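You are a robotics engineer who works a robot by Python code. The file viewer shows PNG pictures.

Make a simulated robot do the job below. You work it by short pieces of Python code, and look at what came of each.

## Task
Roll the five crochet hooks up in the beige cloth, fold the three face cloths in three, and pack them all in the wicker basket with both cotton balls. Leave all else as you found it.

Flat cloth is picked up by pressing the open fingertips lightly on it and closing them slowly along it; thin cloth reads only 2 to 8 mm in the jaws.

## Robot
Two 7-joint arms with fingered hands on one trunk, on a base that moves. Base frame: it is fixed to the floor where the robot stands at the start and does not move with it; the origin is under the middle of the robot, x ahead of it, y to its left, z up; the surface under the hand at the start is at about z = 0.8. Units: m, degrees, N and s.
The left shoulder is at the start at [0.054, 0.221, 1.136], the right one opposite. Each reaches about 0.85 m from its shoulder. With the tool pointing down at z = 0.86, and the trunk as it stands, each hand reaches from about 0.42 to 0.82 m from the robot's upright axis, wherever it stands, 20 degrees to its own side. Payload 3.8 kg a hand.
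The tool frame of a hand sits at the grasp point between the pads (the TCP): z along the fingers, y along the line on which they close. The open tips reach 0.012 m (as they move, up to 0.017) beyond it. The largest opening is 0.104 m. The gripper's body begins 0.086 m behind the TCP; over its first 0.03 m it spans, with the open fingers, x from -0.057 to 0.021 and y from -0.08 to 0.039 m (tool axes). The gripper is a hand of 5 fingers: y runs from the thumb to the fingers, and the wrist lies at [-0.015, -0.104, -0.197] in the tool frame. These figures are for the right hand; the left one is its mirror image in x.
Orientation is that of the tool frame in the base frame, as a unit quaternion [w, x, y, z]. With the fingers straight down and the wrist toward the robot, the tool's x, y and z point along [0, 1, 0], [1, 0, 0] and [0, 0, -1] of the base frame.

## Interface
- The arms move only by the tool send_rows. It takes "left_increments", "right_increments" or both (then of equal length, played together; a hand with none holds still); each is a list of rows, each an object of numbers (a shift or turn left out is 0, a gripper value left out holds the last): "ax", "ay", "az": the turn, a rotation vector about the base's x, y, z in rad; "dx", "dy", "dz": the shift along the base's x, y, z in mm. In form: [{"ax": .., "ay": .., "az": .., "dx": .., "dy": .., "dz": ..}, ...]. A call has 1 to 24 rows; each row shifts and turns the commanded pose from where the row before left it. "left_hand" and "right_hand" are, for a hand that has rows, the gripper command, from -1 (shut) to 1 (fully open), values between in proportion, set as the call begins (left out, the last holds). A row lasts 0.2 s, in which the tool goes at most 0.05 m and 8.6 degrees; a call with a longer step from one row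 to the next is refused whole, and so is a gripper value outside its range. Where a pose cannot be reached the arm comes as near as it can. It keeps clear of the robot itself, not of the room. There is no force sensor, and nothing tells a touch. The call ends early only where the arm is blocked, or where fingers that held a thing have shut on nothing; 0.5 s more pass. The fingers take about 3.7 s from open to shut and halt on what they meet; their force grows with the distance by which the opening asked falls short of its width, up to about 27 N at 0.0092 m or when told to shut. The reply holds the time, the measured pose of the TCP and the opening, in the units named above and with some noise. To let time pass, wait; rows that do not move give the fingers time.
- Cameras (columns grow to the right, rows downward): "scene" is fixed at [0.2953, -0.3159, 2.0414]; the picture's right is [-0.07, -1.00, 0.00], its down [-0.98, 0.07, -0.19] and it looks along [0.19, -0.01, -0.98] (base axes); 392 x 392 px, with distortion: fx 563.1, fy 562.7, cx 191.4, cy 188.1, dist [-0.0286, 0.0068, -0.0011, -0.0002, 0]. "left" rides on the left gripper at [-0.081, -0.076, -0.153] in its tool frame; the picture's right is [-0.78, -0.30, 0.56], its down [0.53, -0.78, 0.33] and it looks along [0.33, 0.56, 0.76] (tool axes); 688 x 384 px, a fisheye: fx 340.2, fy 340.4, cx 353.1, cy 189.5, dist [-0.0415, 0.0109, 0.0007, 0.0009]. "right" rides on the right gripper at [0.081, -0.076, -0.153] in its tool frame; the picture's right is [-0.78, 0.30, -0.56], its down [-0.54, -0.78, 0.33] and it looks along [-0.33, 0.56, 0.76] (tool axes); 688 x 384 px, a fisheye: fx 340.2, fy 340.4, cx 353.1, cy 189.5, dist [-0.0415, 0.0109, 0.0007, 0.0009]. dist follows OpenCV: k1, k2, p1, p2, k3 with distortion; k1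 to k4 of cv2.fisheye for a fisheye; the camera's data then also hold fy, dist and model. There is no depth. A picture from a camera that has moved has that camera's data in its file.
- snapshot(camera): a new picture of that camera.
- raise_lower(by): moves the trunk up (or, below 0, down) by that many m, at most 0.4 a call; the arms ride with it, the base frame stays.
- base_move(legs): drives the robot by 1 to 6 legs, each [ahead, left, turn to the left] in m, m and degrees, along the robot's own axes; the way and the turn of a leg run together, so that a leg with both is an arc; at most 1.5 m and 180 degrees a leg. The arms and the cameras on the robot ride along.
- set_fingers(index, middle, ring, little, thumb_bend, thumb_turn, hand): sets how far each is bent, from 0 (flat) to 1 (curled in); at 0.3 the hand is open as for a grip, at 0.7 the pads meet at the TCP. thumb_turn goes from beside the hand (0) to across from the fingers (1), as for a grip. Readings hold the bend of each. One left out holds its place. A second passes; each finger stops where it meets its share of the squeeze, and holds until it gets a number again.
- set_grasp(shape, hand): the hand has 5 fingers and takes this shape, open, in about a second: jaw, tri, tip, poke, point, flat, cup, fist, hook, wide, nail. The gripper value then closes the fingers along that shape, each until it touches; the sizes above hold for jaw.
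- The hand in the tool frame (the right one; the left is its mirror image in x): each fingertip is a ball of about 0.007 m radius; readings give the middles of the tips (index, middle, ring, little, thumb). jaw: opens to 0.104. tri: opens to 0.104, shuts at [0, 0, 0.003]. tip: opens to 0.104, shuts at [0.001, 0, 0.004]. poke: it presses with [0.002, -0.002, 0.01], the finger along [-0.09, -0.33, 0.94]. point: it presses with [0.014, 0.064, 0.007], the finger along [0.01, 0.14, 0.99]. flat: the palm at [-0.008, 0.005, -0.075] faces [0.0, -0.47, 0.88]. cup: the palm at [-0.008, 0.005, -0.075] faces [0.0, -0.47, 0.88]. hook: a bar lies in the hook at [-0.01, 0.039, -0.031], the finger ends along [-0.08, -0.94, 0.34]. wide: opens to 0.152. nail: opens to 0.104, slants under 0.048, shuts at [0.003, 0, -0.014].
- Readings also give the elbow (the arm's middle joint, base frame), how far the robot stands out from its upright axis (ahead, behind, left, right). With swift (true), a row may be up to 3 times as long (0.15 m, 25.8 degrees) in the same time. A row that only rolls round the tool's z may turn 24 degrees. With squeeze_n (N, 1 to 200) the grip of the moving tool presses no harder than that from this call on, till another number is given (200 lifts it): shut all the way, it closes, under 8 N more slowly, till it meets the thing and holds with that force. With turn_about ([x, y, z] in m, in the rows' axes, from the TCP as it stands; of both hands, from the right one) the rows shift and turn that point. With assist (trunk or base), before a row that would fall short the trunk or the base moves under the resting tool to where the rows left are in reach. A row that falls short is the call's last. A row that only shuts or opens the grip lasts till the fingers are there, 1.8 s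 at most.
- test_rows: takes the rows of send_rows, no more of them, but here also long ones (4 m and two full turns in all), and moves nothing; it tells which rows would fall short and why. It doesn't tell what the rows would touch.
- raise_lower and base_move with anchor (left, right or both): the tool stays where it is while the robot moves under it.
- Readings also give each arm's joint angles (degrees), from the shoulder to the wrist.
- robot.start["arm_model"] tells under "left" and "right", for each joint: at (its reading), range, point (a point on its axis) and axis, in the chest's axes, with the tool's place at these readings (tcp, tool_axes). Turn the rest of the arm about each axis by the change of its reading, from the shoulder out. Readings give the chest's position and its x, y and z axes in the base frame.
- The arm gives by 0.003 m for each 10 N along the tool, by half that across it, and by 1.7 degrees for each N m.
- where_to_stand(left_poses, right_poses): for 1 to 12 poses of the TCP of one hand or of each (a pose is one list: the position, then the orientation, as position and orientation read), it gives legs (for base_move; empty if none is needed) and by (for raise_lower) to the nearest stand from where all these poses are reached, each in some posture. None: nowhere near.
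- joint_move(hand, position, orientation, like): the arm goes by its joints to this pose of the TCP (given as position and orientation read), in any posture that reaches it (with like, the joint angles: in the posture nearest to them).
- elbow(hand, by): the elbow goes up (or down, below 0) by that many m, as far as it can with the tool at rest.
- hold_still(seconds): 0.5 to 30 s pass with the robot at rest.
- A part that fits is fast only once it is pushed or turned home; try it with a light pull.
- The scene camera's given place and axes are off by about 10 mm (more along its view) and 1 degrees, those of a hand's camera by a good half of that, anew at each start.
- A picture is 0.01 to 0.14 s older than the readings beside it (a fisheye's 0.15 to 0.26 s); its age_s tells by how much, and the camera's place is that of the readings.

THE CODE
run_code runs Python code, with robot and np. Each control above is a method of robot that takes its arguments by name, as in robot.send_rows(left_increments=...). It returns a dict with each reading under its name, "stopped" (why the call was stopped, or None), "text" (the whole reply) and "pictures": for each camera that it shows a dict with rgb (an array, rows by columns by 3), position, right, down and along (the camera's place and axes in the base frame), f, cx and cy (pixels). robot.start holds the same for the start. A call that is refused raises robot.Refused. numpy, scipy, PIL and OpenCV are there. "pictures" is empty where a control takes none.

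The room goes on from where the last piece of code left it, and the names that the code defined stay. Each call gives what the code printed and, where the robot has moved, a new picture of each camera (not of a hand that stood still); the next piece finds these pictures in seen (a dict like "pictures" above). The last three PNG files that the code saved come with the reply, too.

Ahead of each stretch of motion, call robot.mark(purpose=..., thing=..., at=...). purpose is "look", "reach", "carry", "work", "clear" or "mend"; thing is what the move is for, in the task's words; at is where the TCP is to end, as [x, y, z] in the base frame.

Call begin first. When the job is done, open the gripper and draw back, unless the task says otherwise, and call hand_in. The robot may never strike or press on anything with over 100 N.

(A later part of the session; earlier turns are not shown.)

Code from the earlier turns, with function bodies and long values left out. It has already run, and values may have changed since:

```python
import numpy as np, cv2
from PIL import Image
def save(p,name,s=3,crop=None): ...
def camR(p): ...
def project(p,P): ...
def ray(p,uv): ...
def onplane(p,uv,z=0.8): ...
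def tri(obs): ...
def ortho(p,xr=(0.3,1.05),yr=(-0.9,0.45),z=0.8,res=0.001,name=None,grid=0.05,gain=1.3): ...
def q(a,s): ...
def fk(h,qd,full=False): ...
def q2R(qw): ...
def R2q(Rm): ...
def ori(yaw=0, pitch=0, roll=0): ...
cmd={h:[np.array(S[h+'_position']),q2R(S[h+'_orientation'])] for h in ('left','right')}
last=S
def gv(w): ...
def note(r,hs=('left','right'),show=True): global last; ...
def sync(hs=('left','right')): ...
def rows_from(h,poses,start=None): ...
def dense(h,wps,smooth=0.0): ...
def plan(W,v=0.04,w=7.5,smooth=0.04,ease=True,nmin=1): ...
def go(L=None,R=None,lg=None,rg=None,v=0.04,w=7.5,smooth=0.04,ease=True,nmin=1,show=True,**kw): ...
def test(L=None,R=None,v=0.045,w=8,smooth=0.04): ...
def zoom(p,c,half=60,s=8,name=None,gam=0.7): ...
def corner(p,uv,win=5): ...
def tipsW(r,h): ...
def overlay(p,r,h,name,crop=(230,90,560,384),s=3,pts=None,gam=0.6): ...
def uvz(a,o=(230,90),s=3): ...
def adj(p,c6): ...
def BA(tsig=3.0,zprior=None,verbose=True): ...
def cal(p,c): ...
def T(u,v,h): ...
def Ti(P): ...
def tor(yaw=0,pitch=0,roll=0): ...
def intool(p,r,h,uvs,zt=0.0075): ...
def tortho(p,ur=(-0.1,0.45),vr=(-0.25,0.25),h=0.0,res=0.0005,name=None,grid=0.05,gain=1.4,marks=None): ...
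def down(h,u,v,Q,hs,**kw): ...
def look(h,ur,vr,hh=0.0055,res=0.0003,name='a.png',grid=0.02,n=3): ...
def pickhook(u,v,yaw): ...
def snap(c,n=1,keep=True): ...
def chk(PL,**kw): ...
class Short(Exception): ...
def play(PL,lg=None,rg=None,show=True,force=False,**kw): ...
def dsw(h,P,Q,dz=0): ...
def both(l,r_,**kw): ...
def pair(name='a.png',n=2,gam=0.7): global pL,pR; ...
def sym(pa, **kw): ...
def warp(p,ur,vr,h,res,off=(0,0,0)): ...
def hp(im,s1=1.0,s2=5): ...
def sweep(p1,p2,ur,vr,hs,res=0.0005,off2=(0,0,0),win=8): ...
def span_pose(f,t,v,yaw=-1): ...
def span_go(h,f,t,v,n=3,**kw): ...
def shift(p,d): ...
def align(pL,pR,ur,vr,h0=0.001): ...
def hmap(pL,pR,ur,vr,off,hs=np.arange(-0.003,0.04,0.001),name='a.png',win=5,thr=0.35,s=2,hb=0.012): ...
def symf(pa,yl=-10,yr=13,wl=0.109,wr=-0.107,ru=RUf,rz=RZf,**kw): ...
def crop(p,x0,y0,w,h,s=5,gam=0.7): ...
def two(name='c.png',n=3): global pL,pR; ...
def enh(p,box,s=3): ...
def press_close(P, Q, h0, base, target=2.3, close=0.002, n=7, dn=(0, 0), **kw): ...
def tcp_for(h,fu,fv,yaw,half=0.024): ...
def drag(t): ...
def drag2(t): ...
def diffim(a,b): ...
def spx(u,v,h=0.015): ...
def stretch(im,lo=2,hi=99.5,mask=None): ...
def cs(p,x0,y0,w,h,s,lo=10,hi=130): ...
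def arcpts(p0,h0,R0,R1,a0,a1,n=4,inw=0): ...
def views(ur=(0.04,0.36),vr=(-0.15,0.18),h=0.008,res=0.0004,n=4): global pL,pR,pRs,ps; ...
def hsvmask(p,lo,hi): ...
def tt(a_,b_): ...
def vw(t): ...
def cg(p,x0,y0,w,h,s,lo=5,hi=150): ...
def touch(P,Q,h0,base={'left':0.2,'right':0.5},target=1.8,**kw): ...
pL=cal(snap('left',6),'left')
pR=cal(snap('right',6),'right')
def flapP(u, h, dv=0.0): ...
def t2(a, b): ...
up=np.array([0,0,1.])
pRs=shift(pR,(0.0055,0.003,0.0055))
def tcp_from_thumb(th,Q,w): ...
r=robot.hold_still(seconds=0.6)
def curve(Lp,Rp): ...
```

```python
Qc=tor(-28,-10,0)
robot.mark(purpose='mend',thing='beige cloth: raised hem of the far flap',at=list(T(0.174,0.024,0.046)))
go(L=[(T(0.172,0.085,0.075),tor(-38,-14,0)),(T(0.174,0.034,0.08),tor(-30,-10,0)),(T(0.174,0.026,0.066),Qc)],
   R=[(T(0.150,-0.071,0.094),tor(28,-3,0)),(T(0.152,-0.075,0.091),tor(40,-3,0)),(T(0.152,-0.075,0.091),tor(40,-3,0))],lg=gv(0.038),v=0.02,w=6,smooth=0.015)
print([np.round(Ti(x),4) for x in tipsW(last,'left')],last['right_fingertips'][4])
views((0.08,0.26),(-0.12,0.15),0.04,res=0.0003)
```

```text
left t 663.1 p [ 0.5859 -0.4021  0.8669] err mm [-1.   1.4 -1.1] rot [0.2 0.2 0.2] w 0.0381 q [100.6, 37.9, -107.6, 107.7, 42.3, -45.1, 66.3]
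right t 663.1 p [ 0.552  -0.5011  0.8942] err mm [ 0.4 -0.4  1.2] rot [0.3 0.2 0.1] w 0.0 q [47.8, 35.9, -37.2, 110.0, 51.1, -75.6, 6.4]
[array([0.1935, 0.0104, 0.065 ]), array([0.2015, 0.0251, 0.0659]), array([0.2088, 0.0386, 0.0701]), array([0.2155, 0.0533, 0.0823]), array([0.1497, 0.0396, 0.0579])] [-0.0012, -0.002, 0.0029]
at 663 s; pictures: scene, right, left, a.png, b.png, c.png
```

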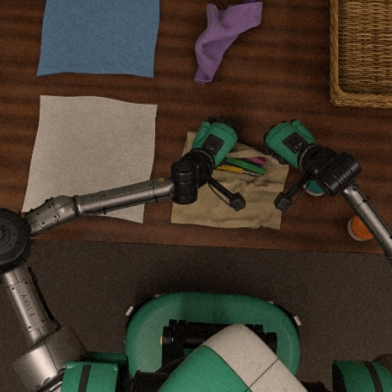

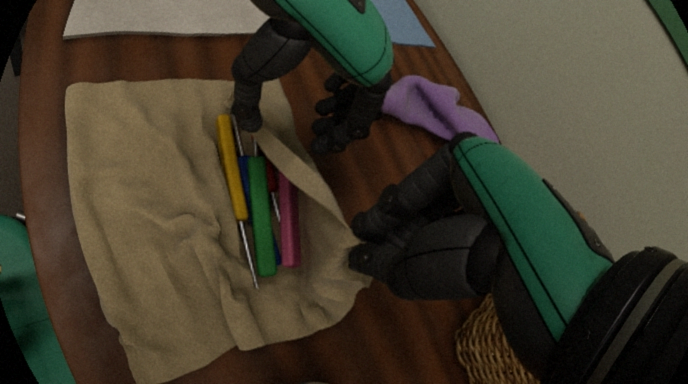

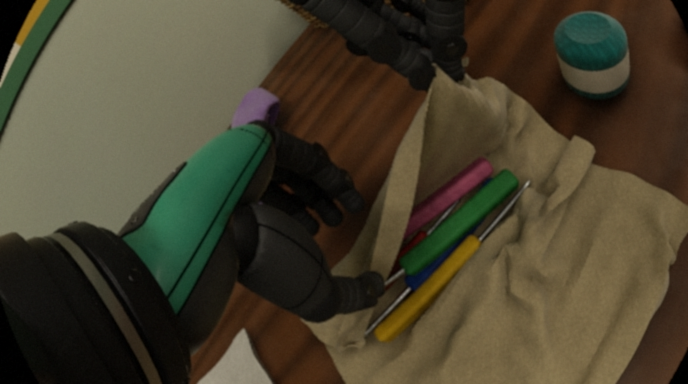

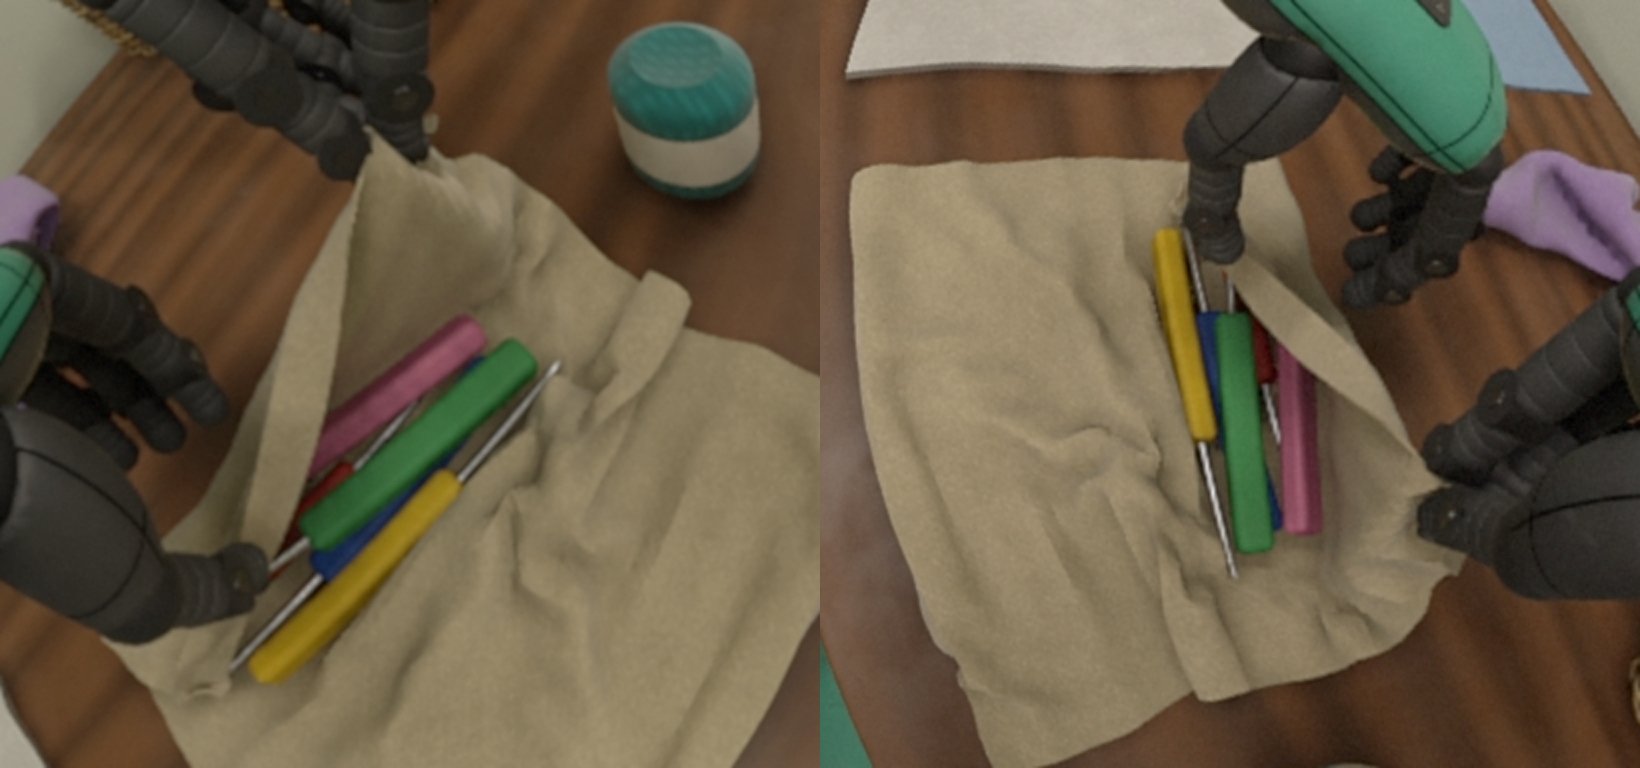

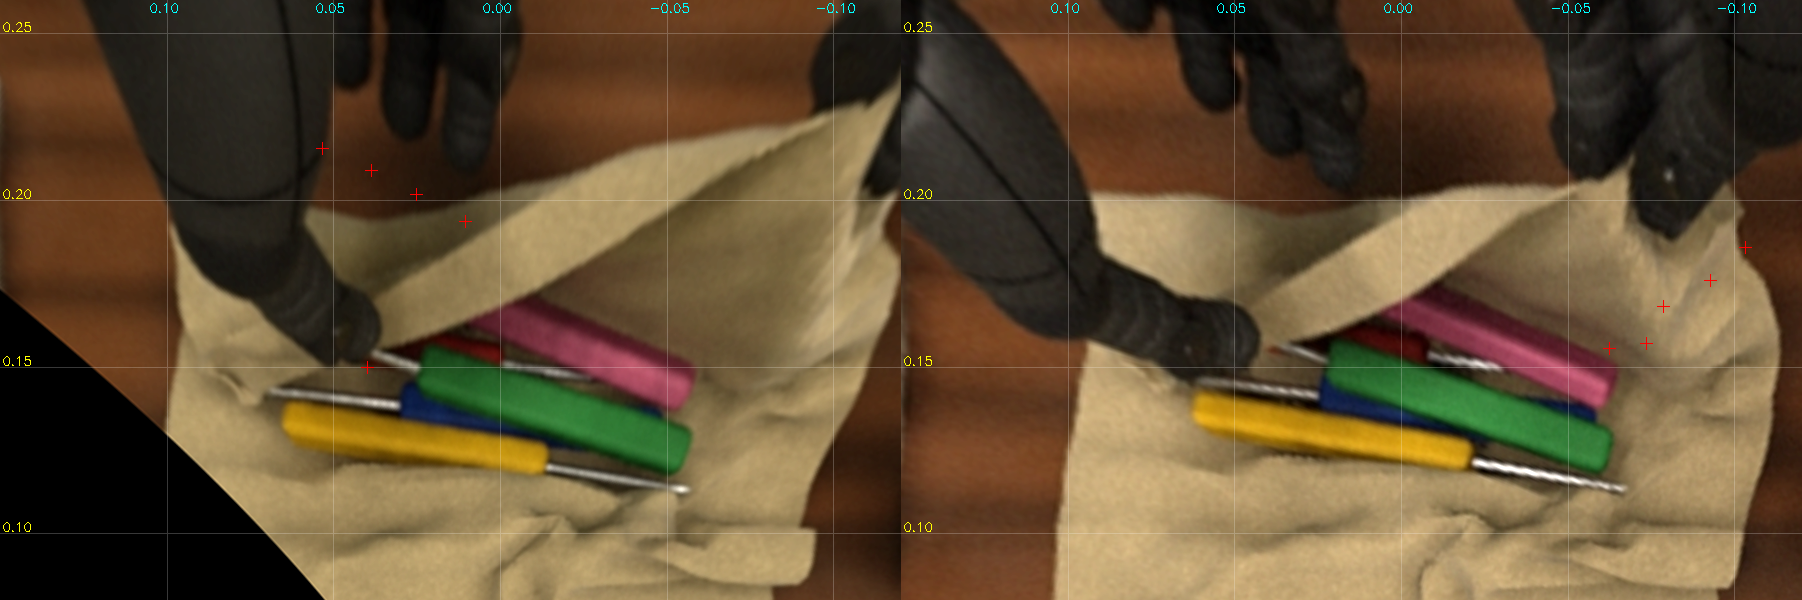

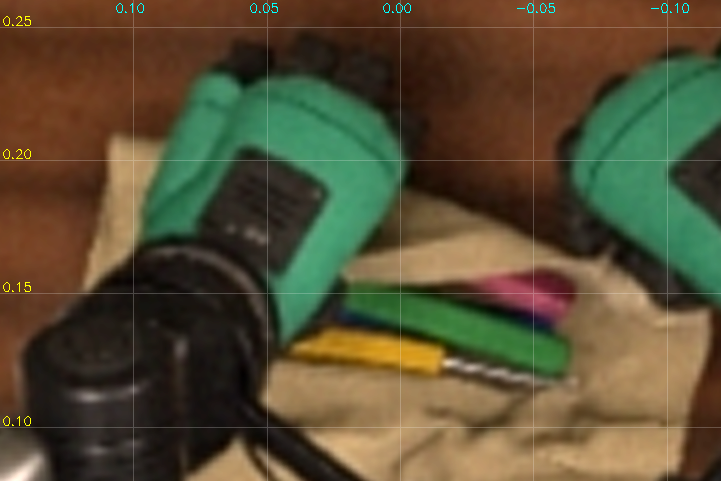

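```python
go(L=[(T(0.171,0.018,0.047),Qc)],nmin=3,show=False)
play({'left':[(T(0.171,0.018,0.047),Qc)]*7},lg=gv(0.002))
print(last['left_fingertips'])
views((0.08,0.26),(-0.12,0.15),0.03,res=0.0003)
```

```text
left t 667.1 p [ 0.5822 -0.4096  0.8483] err mm [-0.7  1.5 -0.7] rot [0.2 0.2 0.1] w 0.0 q [97.8, 36.4, -107.6, 106.6, 38.8, -45.2, 68.4]
[[-0.0065, 0.003, 0.0049], [0.0118, 0.0016, 0.0041], [0.0284, -0.0002, 0.0004], [0.0425, 0.0013, -0.0123], [0.0012, -0.0078, 0.0043]]
at 669 s; pictures: scene, left, a.png, b.png, c.png
```

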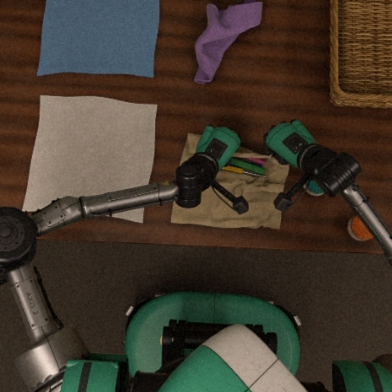

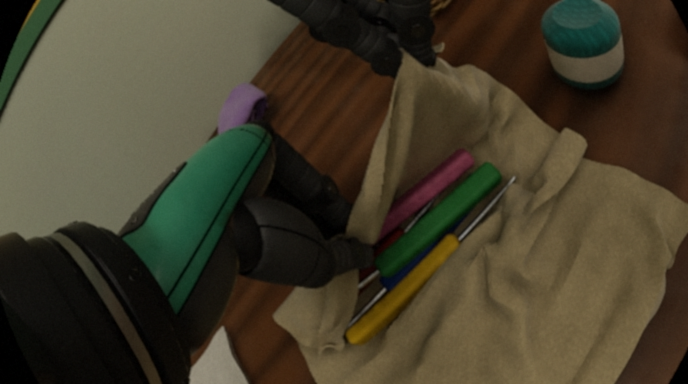

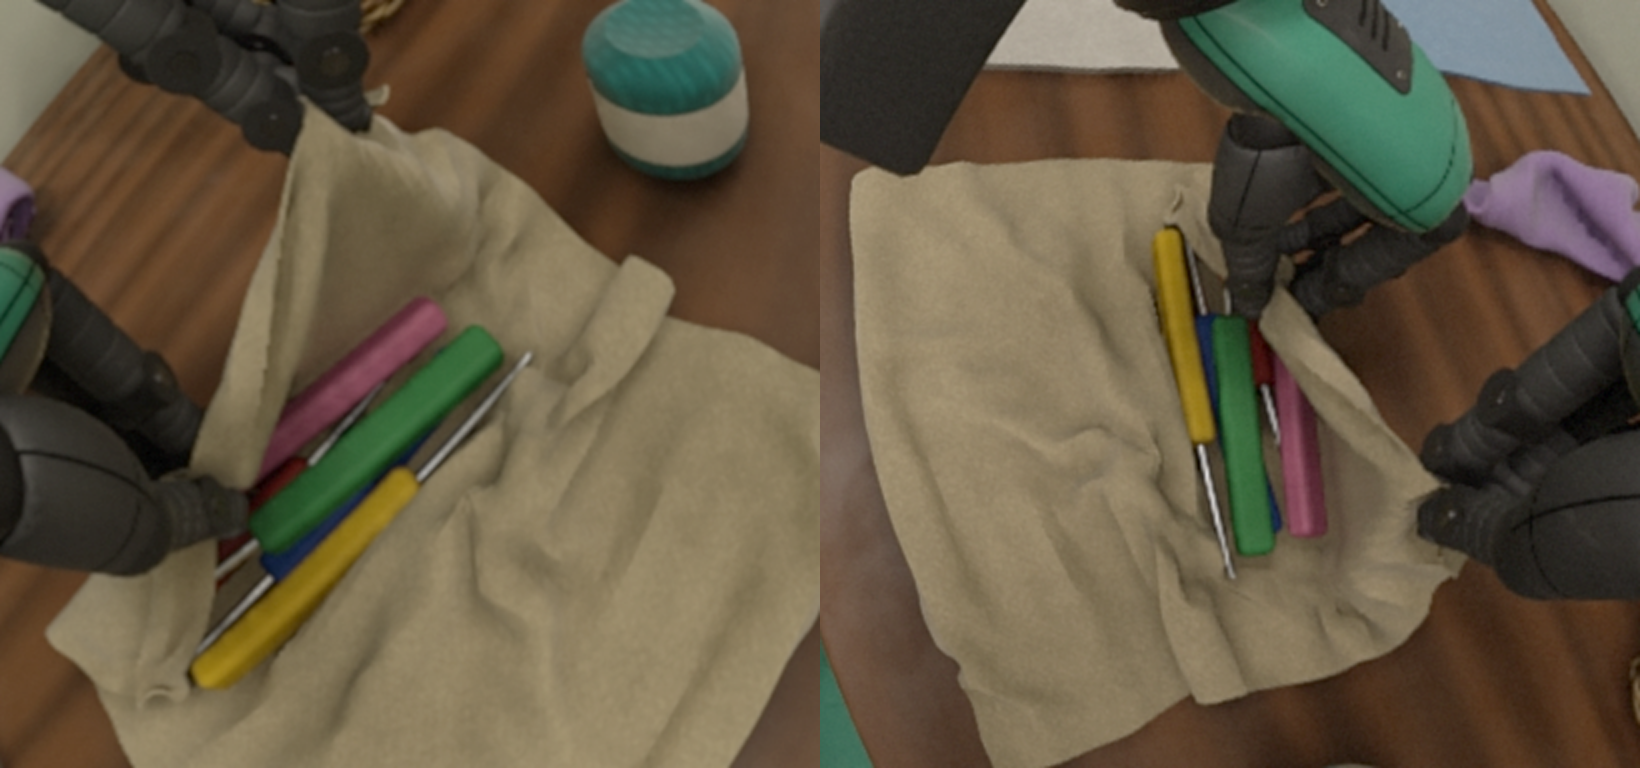

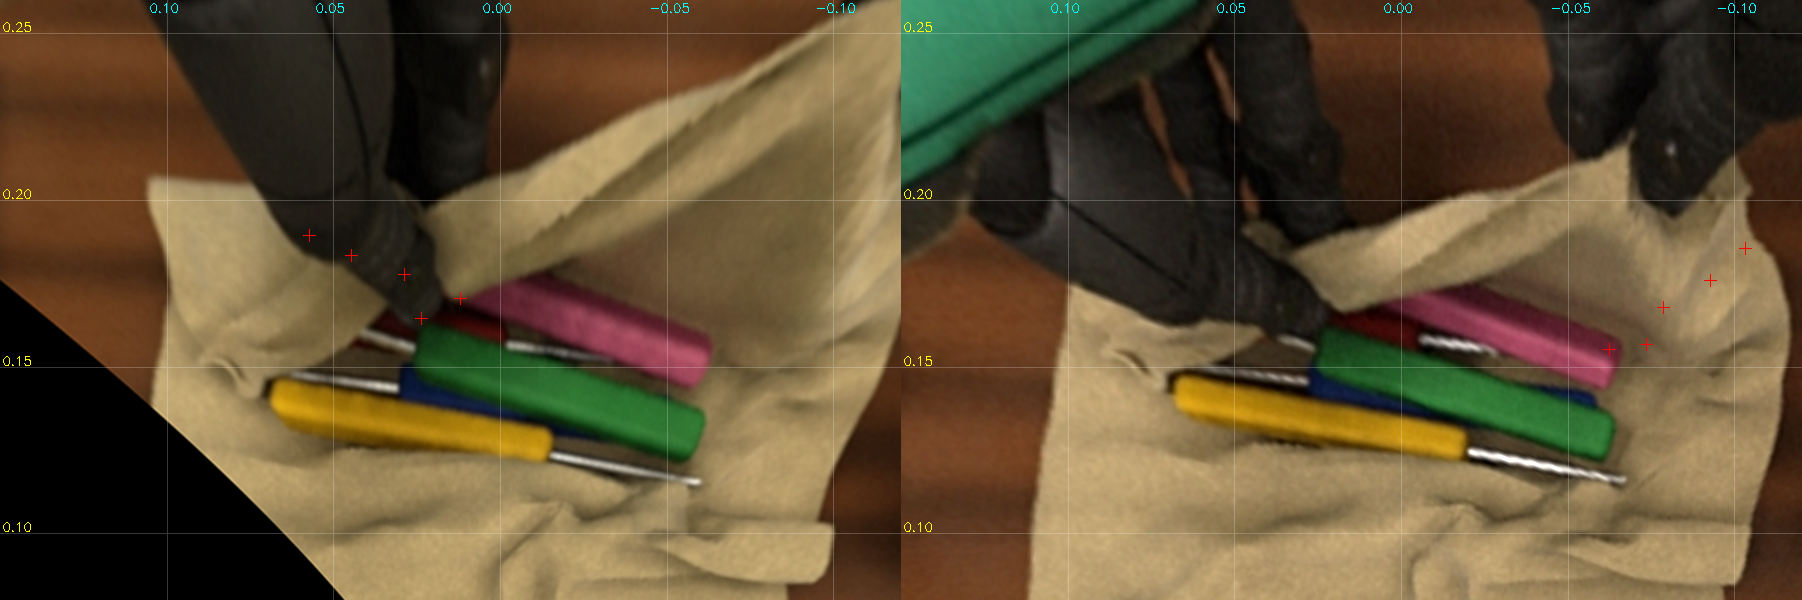

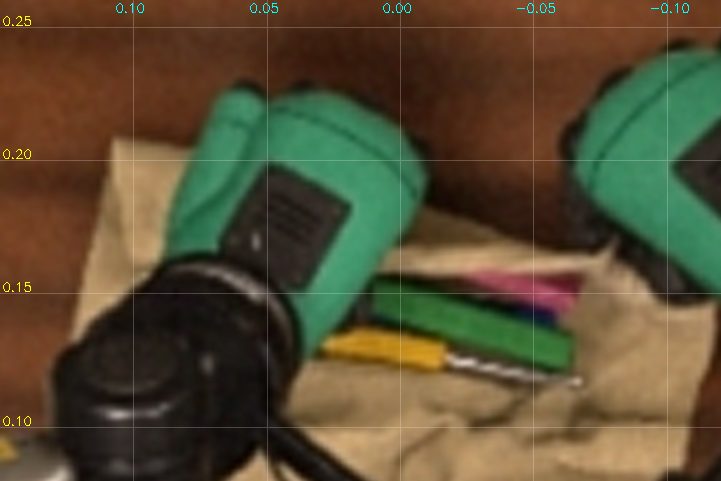

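```python
robot.mark(purpose='work',thing='beige cloth: roll the hooks together',at=list(T(0.168,0.036,0.088)))
go(L=[(T(0.172,0.037,0.088),tor(-24,-6,0))],R=[(T(0.152,-0.073,0.087),tor(36,-3,0))],v=0.006)
print(last['left_fingertips'][4],last['right_fingertips'][4])
views((0.08,0.26),(-0.12,0.15),0.016,res=0.0003)
```

```text
left t 670.8 p [ 0.5854 -0.3917  0.8888] err mm [-1.   0.7 -1.2] rot [ 0.4  0.1 -0.3] w 0.0 q [104.0, 37.8, -106.4, 107.8, 51.2, -50.5, 63.6]
right t 670.8 p [ 0.5521 -0.4996  0.8898] err mm [ 0.3 -0.9  0.8] rot [0.3 0.1 0.4] w 0.0 q [46.9, 35.5, -37.7, 110.8, 47.5, -75.8, 10.7]
[0.001, -0.0062, 0.0042] [-0.0012, -0.002, 0.0029]
at 671 s; pictures: scene, right, left, a.png, b.png, c.png
```

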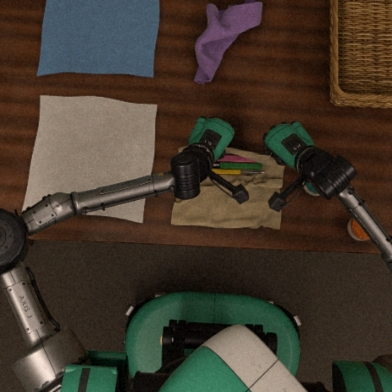

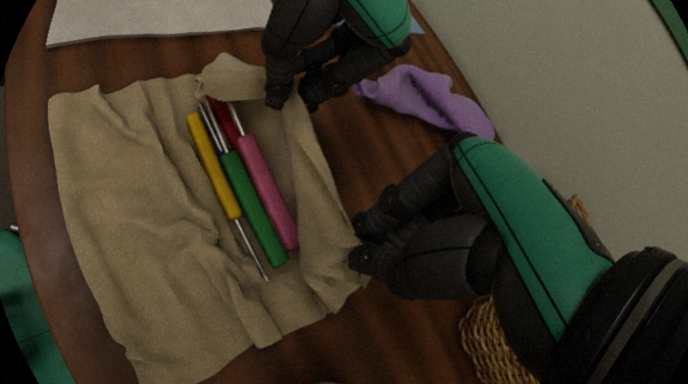

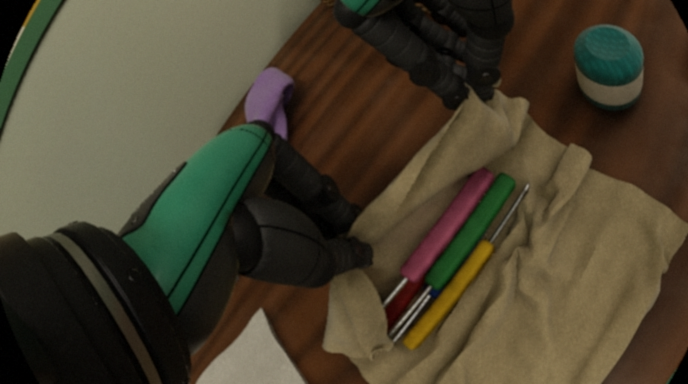

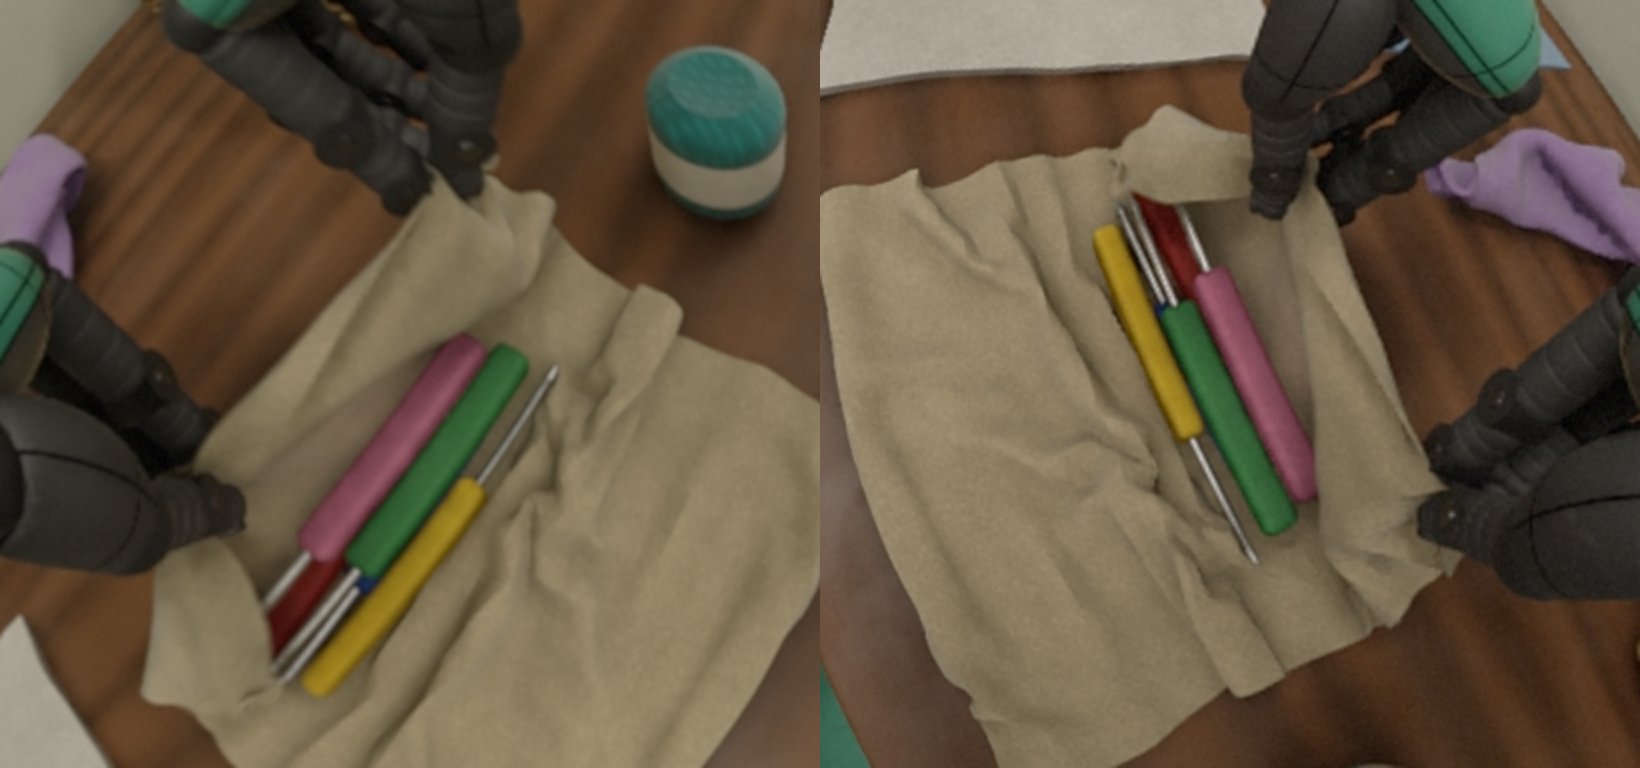

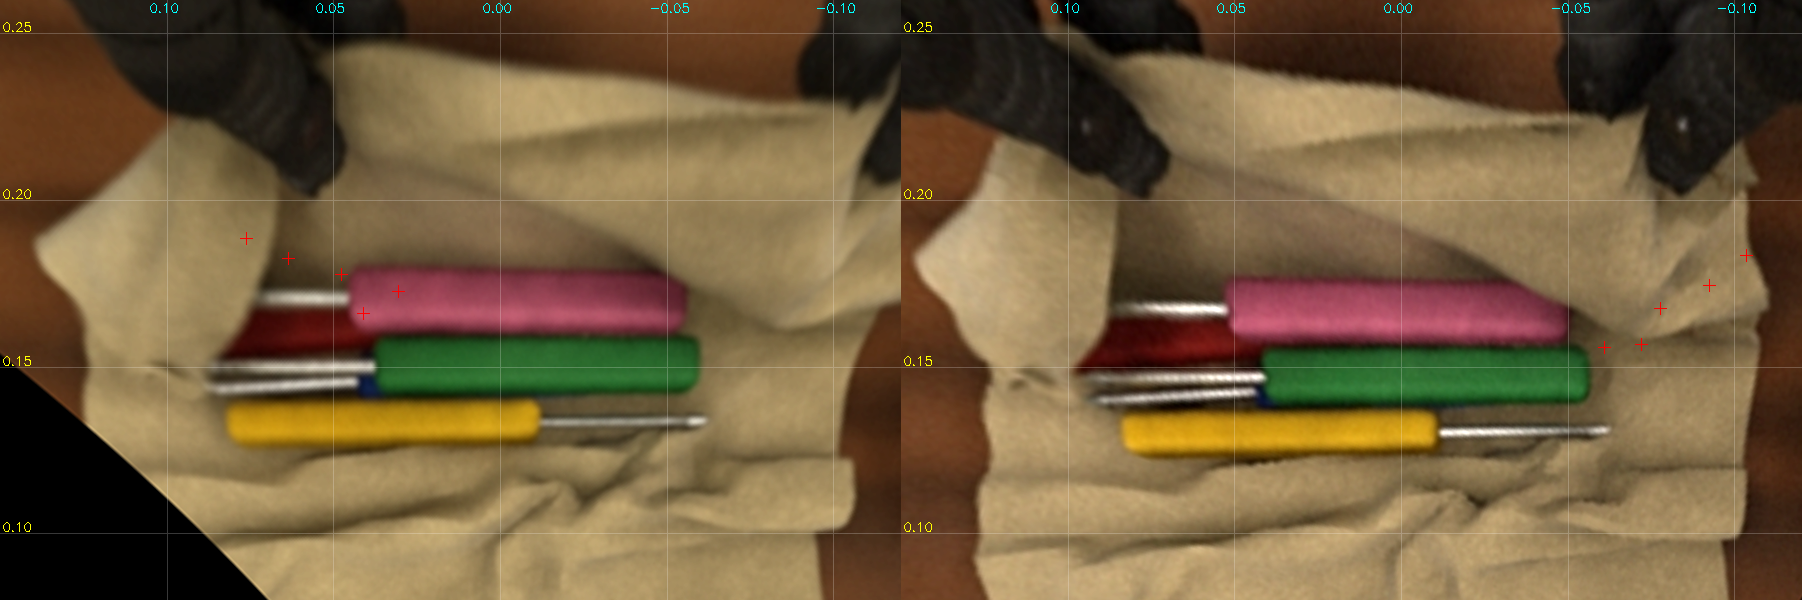

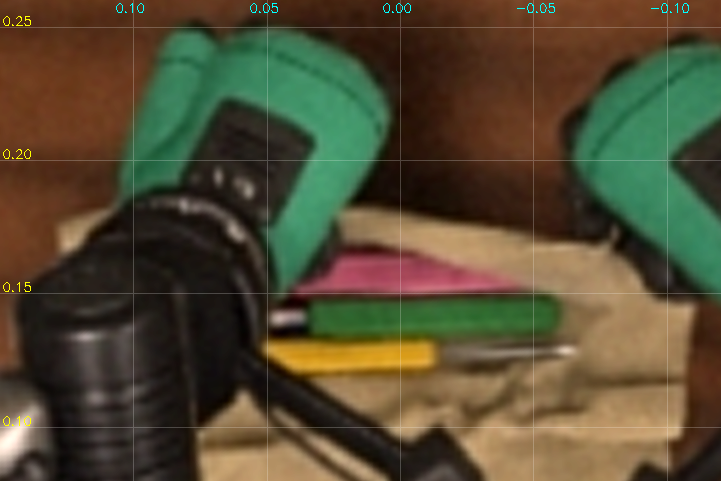

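```python
robot.mark(purpose='work',thing='beige cloth: first turn over the hooks',at=list(T(0.107,0.037,0.026)))
go(L=[(T(0.148,0.037,0.087),tor(-24,-10,0)),(T(0.121,0.037,0.063),tor(-24,-18,0)),(T(0.108,0.037,0.036),tor(-24,-24,0)),(T(0.107,0.037,0.025),tor(-24,-25,0))],
   R=[(T(0.134,-0.073,0.083),tor(36,-6,0)),(T(0.110,-0.073,0.057),tor(34,-12,0)),(T(0.098,-0.073,0.029),tor(32,-17,0)),(T(0.097,-0.073,0.017),tor(32,-18,0))],v=0.007,smooth=0.015)
print(last['left_fingertips'][4],last['right_fingertips'][4])
views((0.0,0.22),(-0.14,0.15),0.016,res=0.00033)
```

```text
left t 674.8 p [ 0.5216 -0.3831  0.8298] err mm [-0.4  0.6  2.8] rot [ 0.3 -0.5  0.4] w 0.0 q [84.7, 46.7, -109.0, 124.7, -3.6, -56.0, 92.9]
right t 674.8 p [ 0.497  -0.4923  0.8204] err mm [-0.3 -1.   1.4] rot [0.1 0.  0.3] w 0.0 q [19.8, 45.3, -35.0, 125.5, 26.2, -49.4, 21.9]
[-0.0001, -0.0065, 0.0042] [-0.0012, -0.002, 0.0029]
at 676 s; pictures: scene, right, left, a.png, b.png, c.png
```

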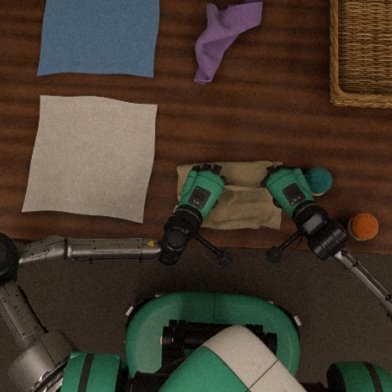

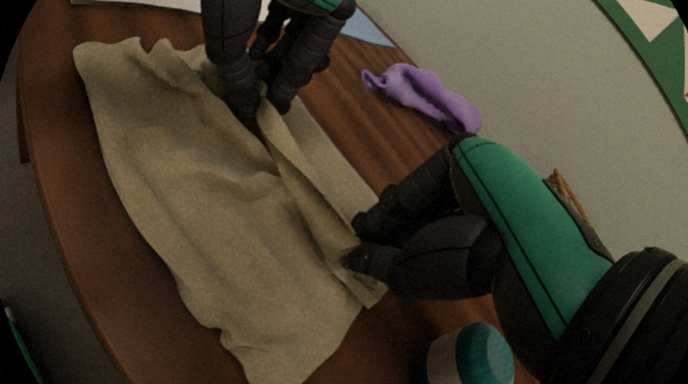

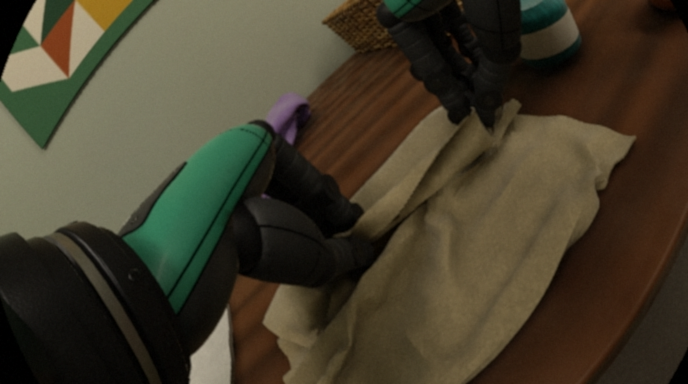

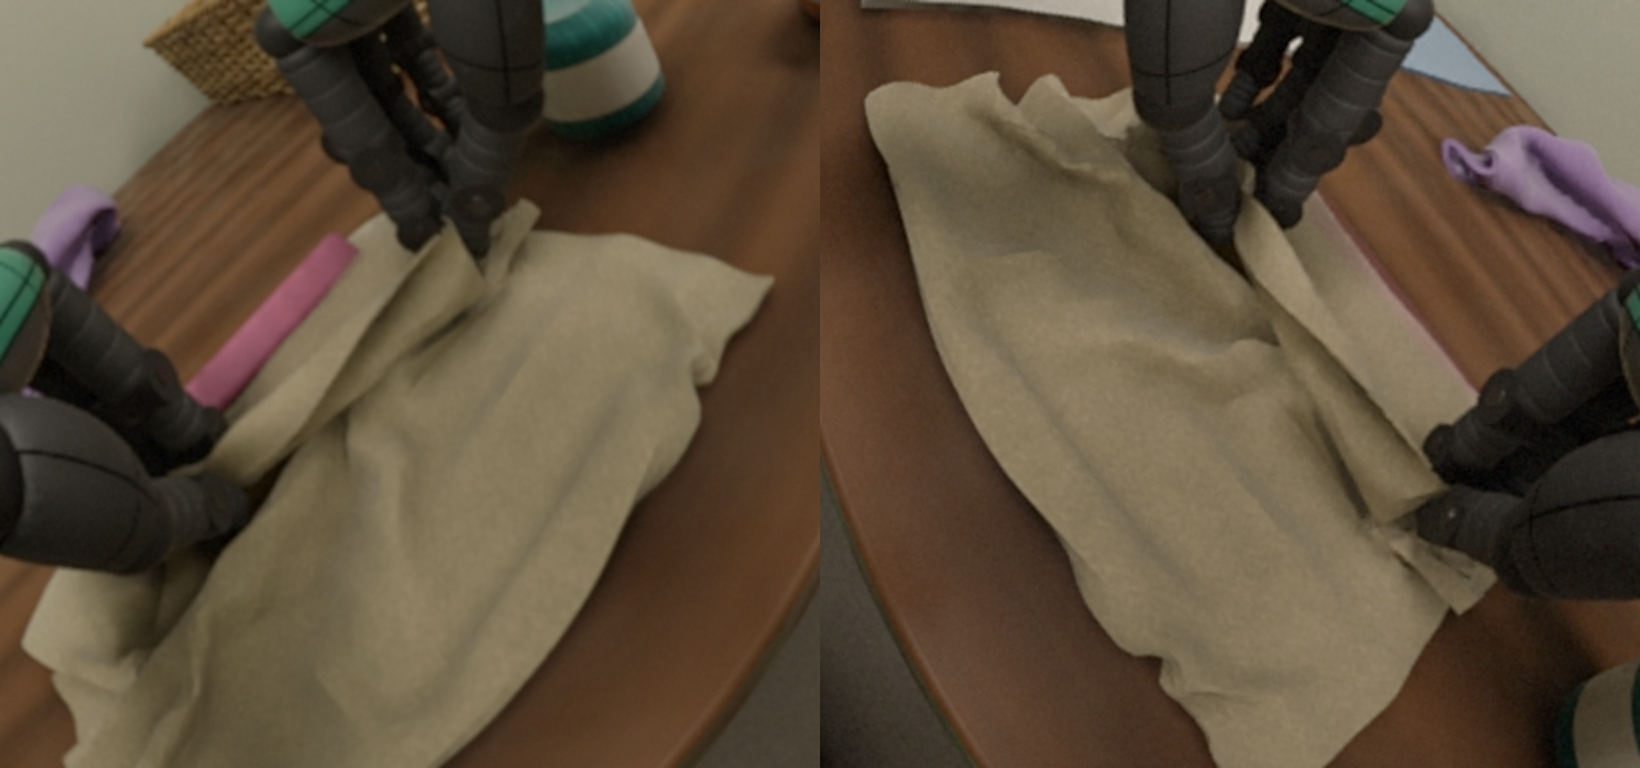

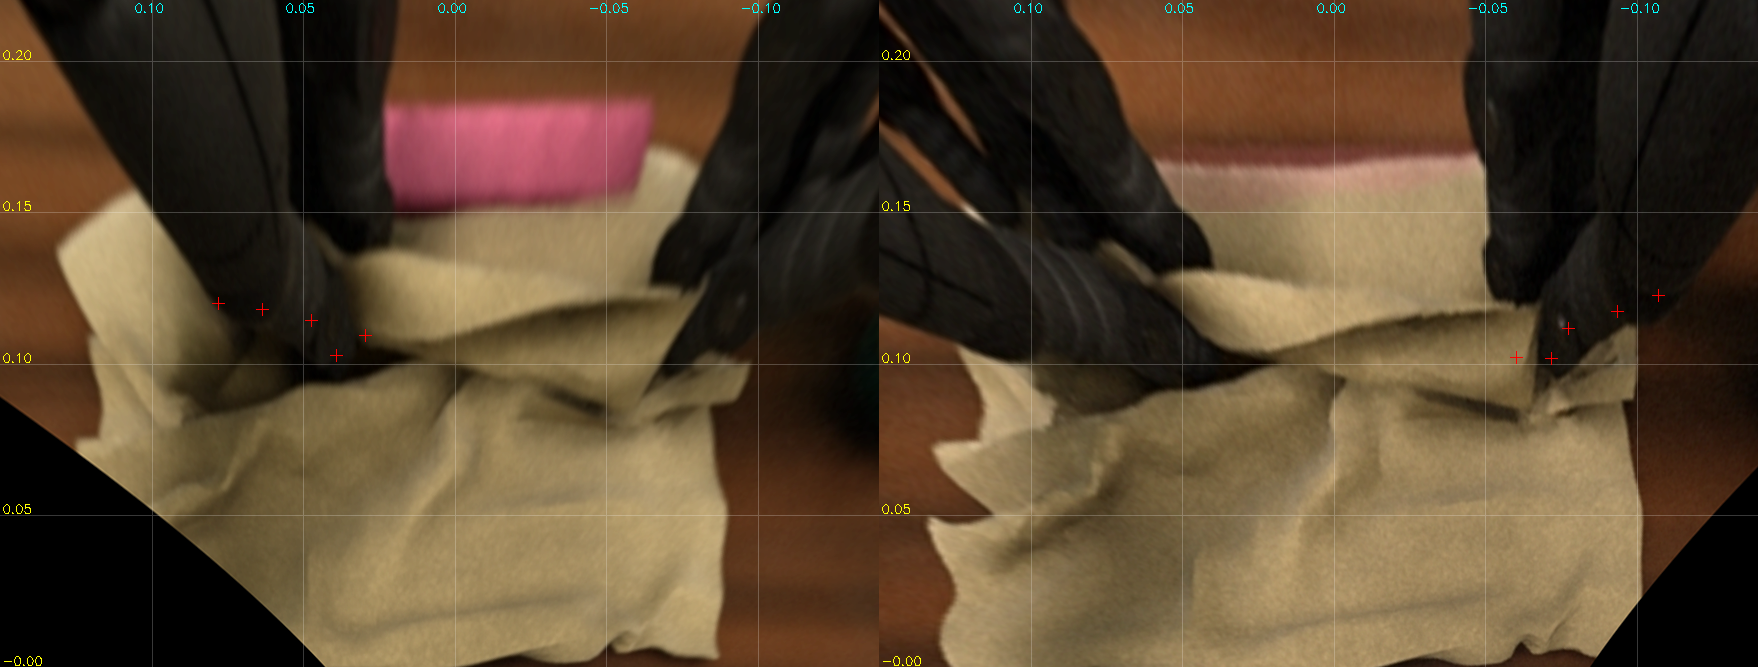

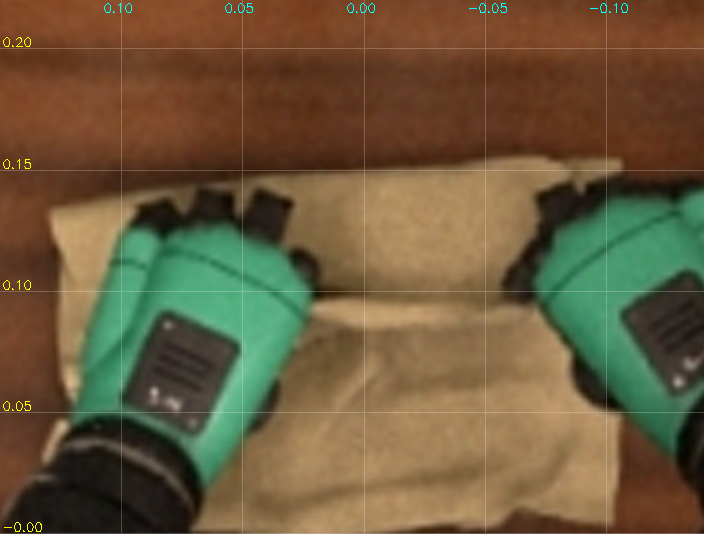

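```python
views((0.0,0.30),(-0.2,0.2),0.016,res=0.00045,n=2)
print(last['left_position'],last['time_s'] if 'time_s' in last else '')
```

```text
[0.5216, -0.3831, 0.8298] 674.8
at 677 s; pictures: a.png, b.png, c.png
```

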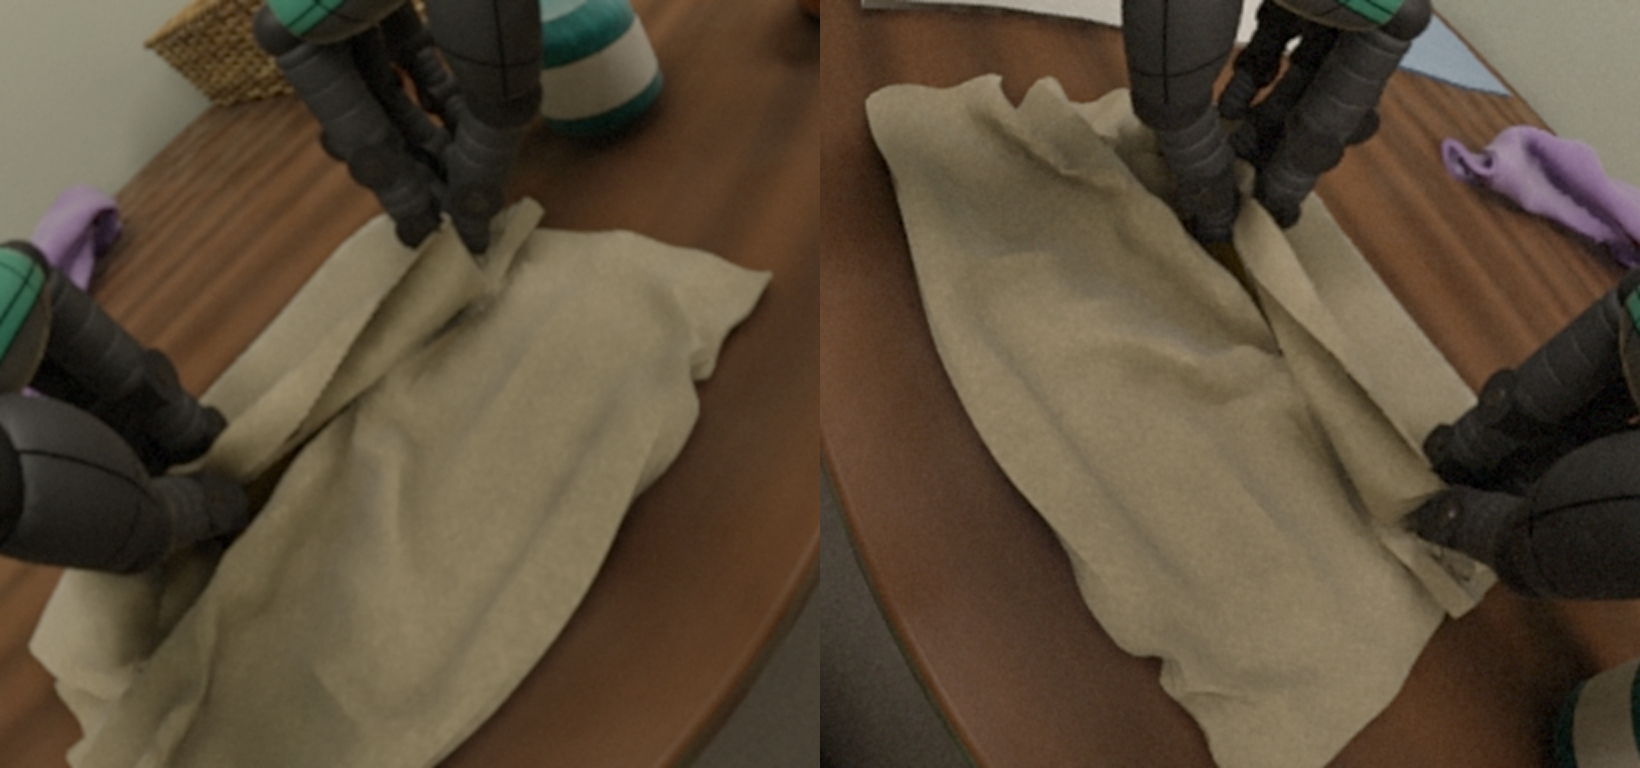

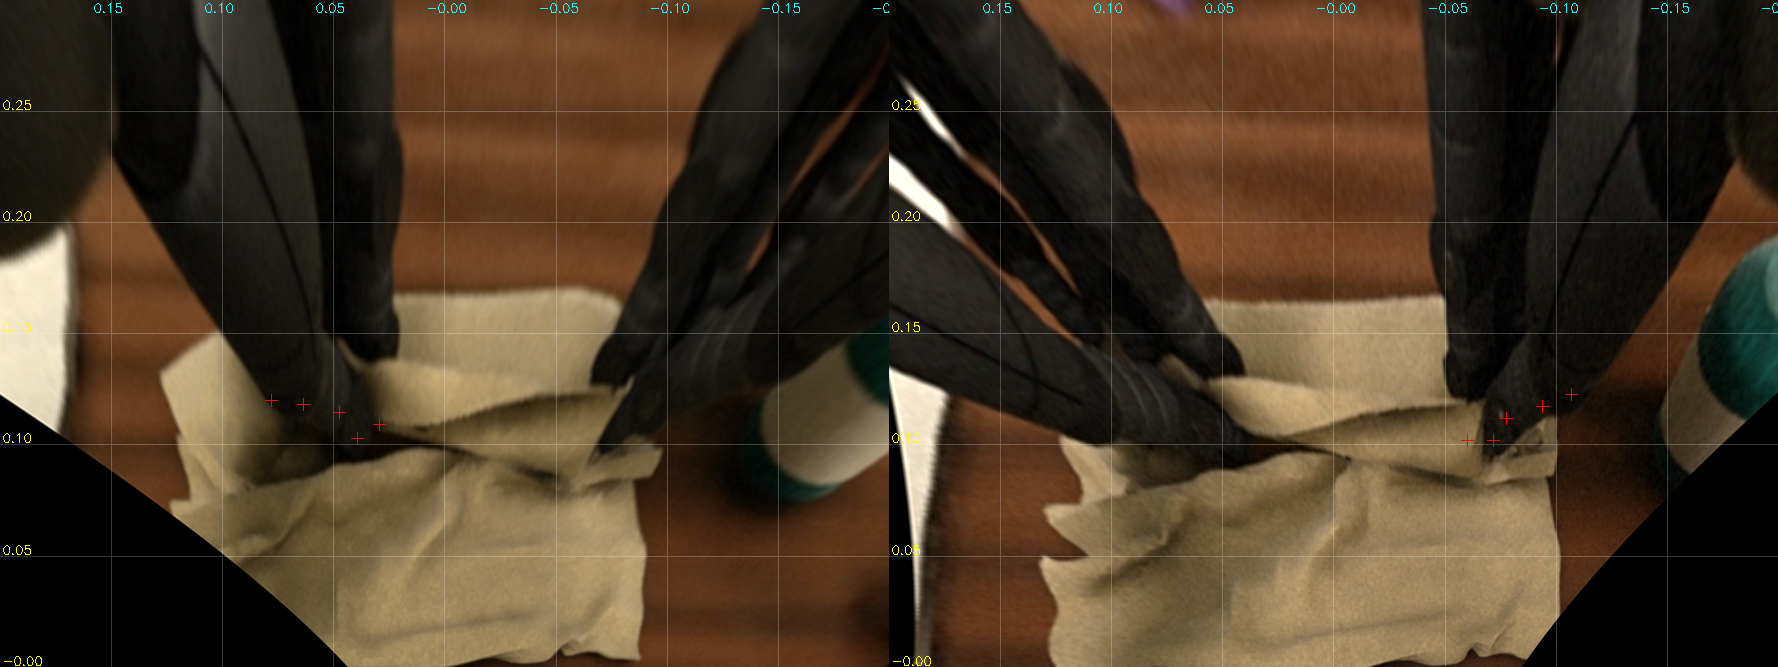

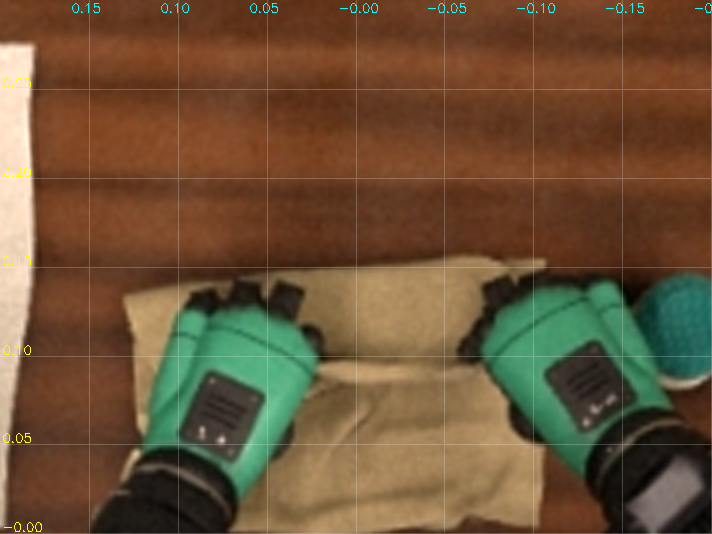

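```python
robot.mark(purpose='clear',thing='beige cloth, far edge',at=list(T(0.08,0.05,0.06)))
(PLx,QLx),(PRx,QRx)=[(c[0].copy(),c[1].copy()) for c in (cmd['left'],cmd['right'])]
PLx=PLx+up*0.0055
play({'left':[(PLx,QLx)],'right':[(PRx,QRx)]},show=False)
yl=QLx[:,1].copy(); yl[2]*=0.3; yr=QRx[:,1].copy(); yr[2]*=0.3
play({'left':[(PLx-yl*0.008*t,QLx) for t in (0.2,0.5,0.8,1)],'right':[(PRx-yr*0.008*t,QRx) for t in (0.2,0.5,0.8,1)]},lg=gv(0.015),rg=gv(0.015),show=False)
go(L=[(PLx-yl*0.010-QLx[:,2]*0.035,QLx)],R=[(PRx-yr*0.010-QRx[:,2]*0.035,QRx)],v=0.009)
r=robot.hold_still(seconds=0.5); note(r,(),False)
print(last['left_fingertips'][4],last['right_fingertips'][4])
views((-0.04,0.22),(-0.15,0.17),0.012,res=0.00037)
```

```text
left t 680.4 p [ 0.5068 -0.3749  0.8469] err mm [  5.1  -3.8 -16.1] rot [ 0.3 -0.   0.2] w 0.0138 q [87.0, 49.5, -109.6, 129.7, -1.5, -57.8, 92.0]
right t 680.4 p [ 0.4841 -0.4978  0.8372] err mm [  5.3   1.9 -14.2] rot [0.1 0.  0.3] w 0.0143 q [18.5, 48.2, -32.8, 129.7, 27.6, -50.9, 23.2]
STOPPED stopped in row 3 (left hand): the held thing left the tool; the commanded pose is now the measured one
Traceback (most recent call last):
  File "code267", line 7, in <module>
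    go(L=[(PLx-yl*0.010-QLx[:,2]*0.035,QLx)],R=[(PRx-yr*0.010-QRx[:,2]*0.035,QRx)],v=0.009)
    ~~^^^^^^^^^^^^^^^^^^^^^^^^^^^^^^^^^^^^^^^^^^^^^^^^^^^^^^^^^^^^^^^^^^^^^^^^^^^^^^^^^^^^^
  File "code4", line 77, in go
    return play(plan(W,v,w,smooth,ease,nmin),lg,rg,show,**kw)
  File "code31", line 29, in play
    if bad: sync(tuple(PL)); raise Short()
                             ^^^^^^^^^^^^^
Short
at 680 s; pictures: scene, right, left
```

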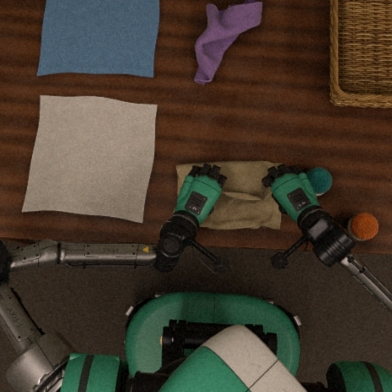

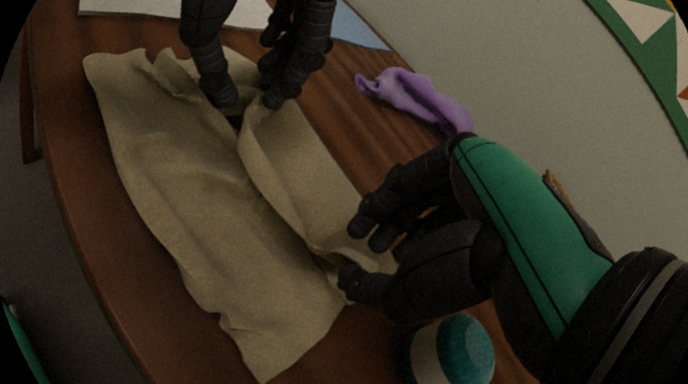

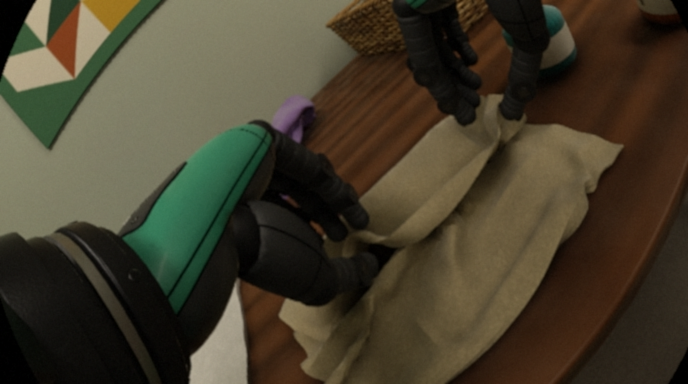

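```python
views((-0.04,0.22),(-0.15,0.17),0.012,res=0.00037)
print({h:np.round(Ti(cmd[h][0]),4) for h in cmd})
```

```text
{'left': array([0.0908, 0.0437, 0.0449]), 'right': array([ 0.0847, -0.0812,  0.0352])}
at 681 s; pictures: a.png, b.png, c.png
```

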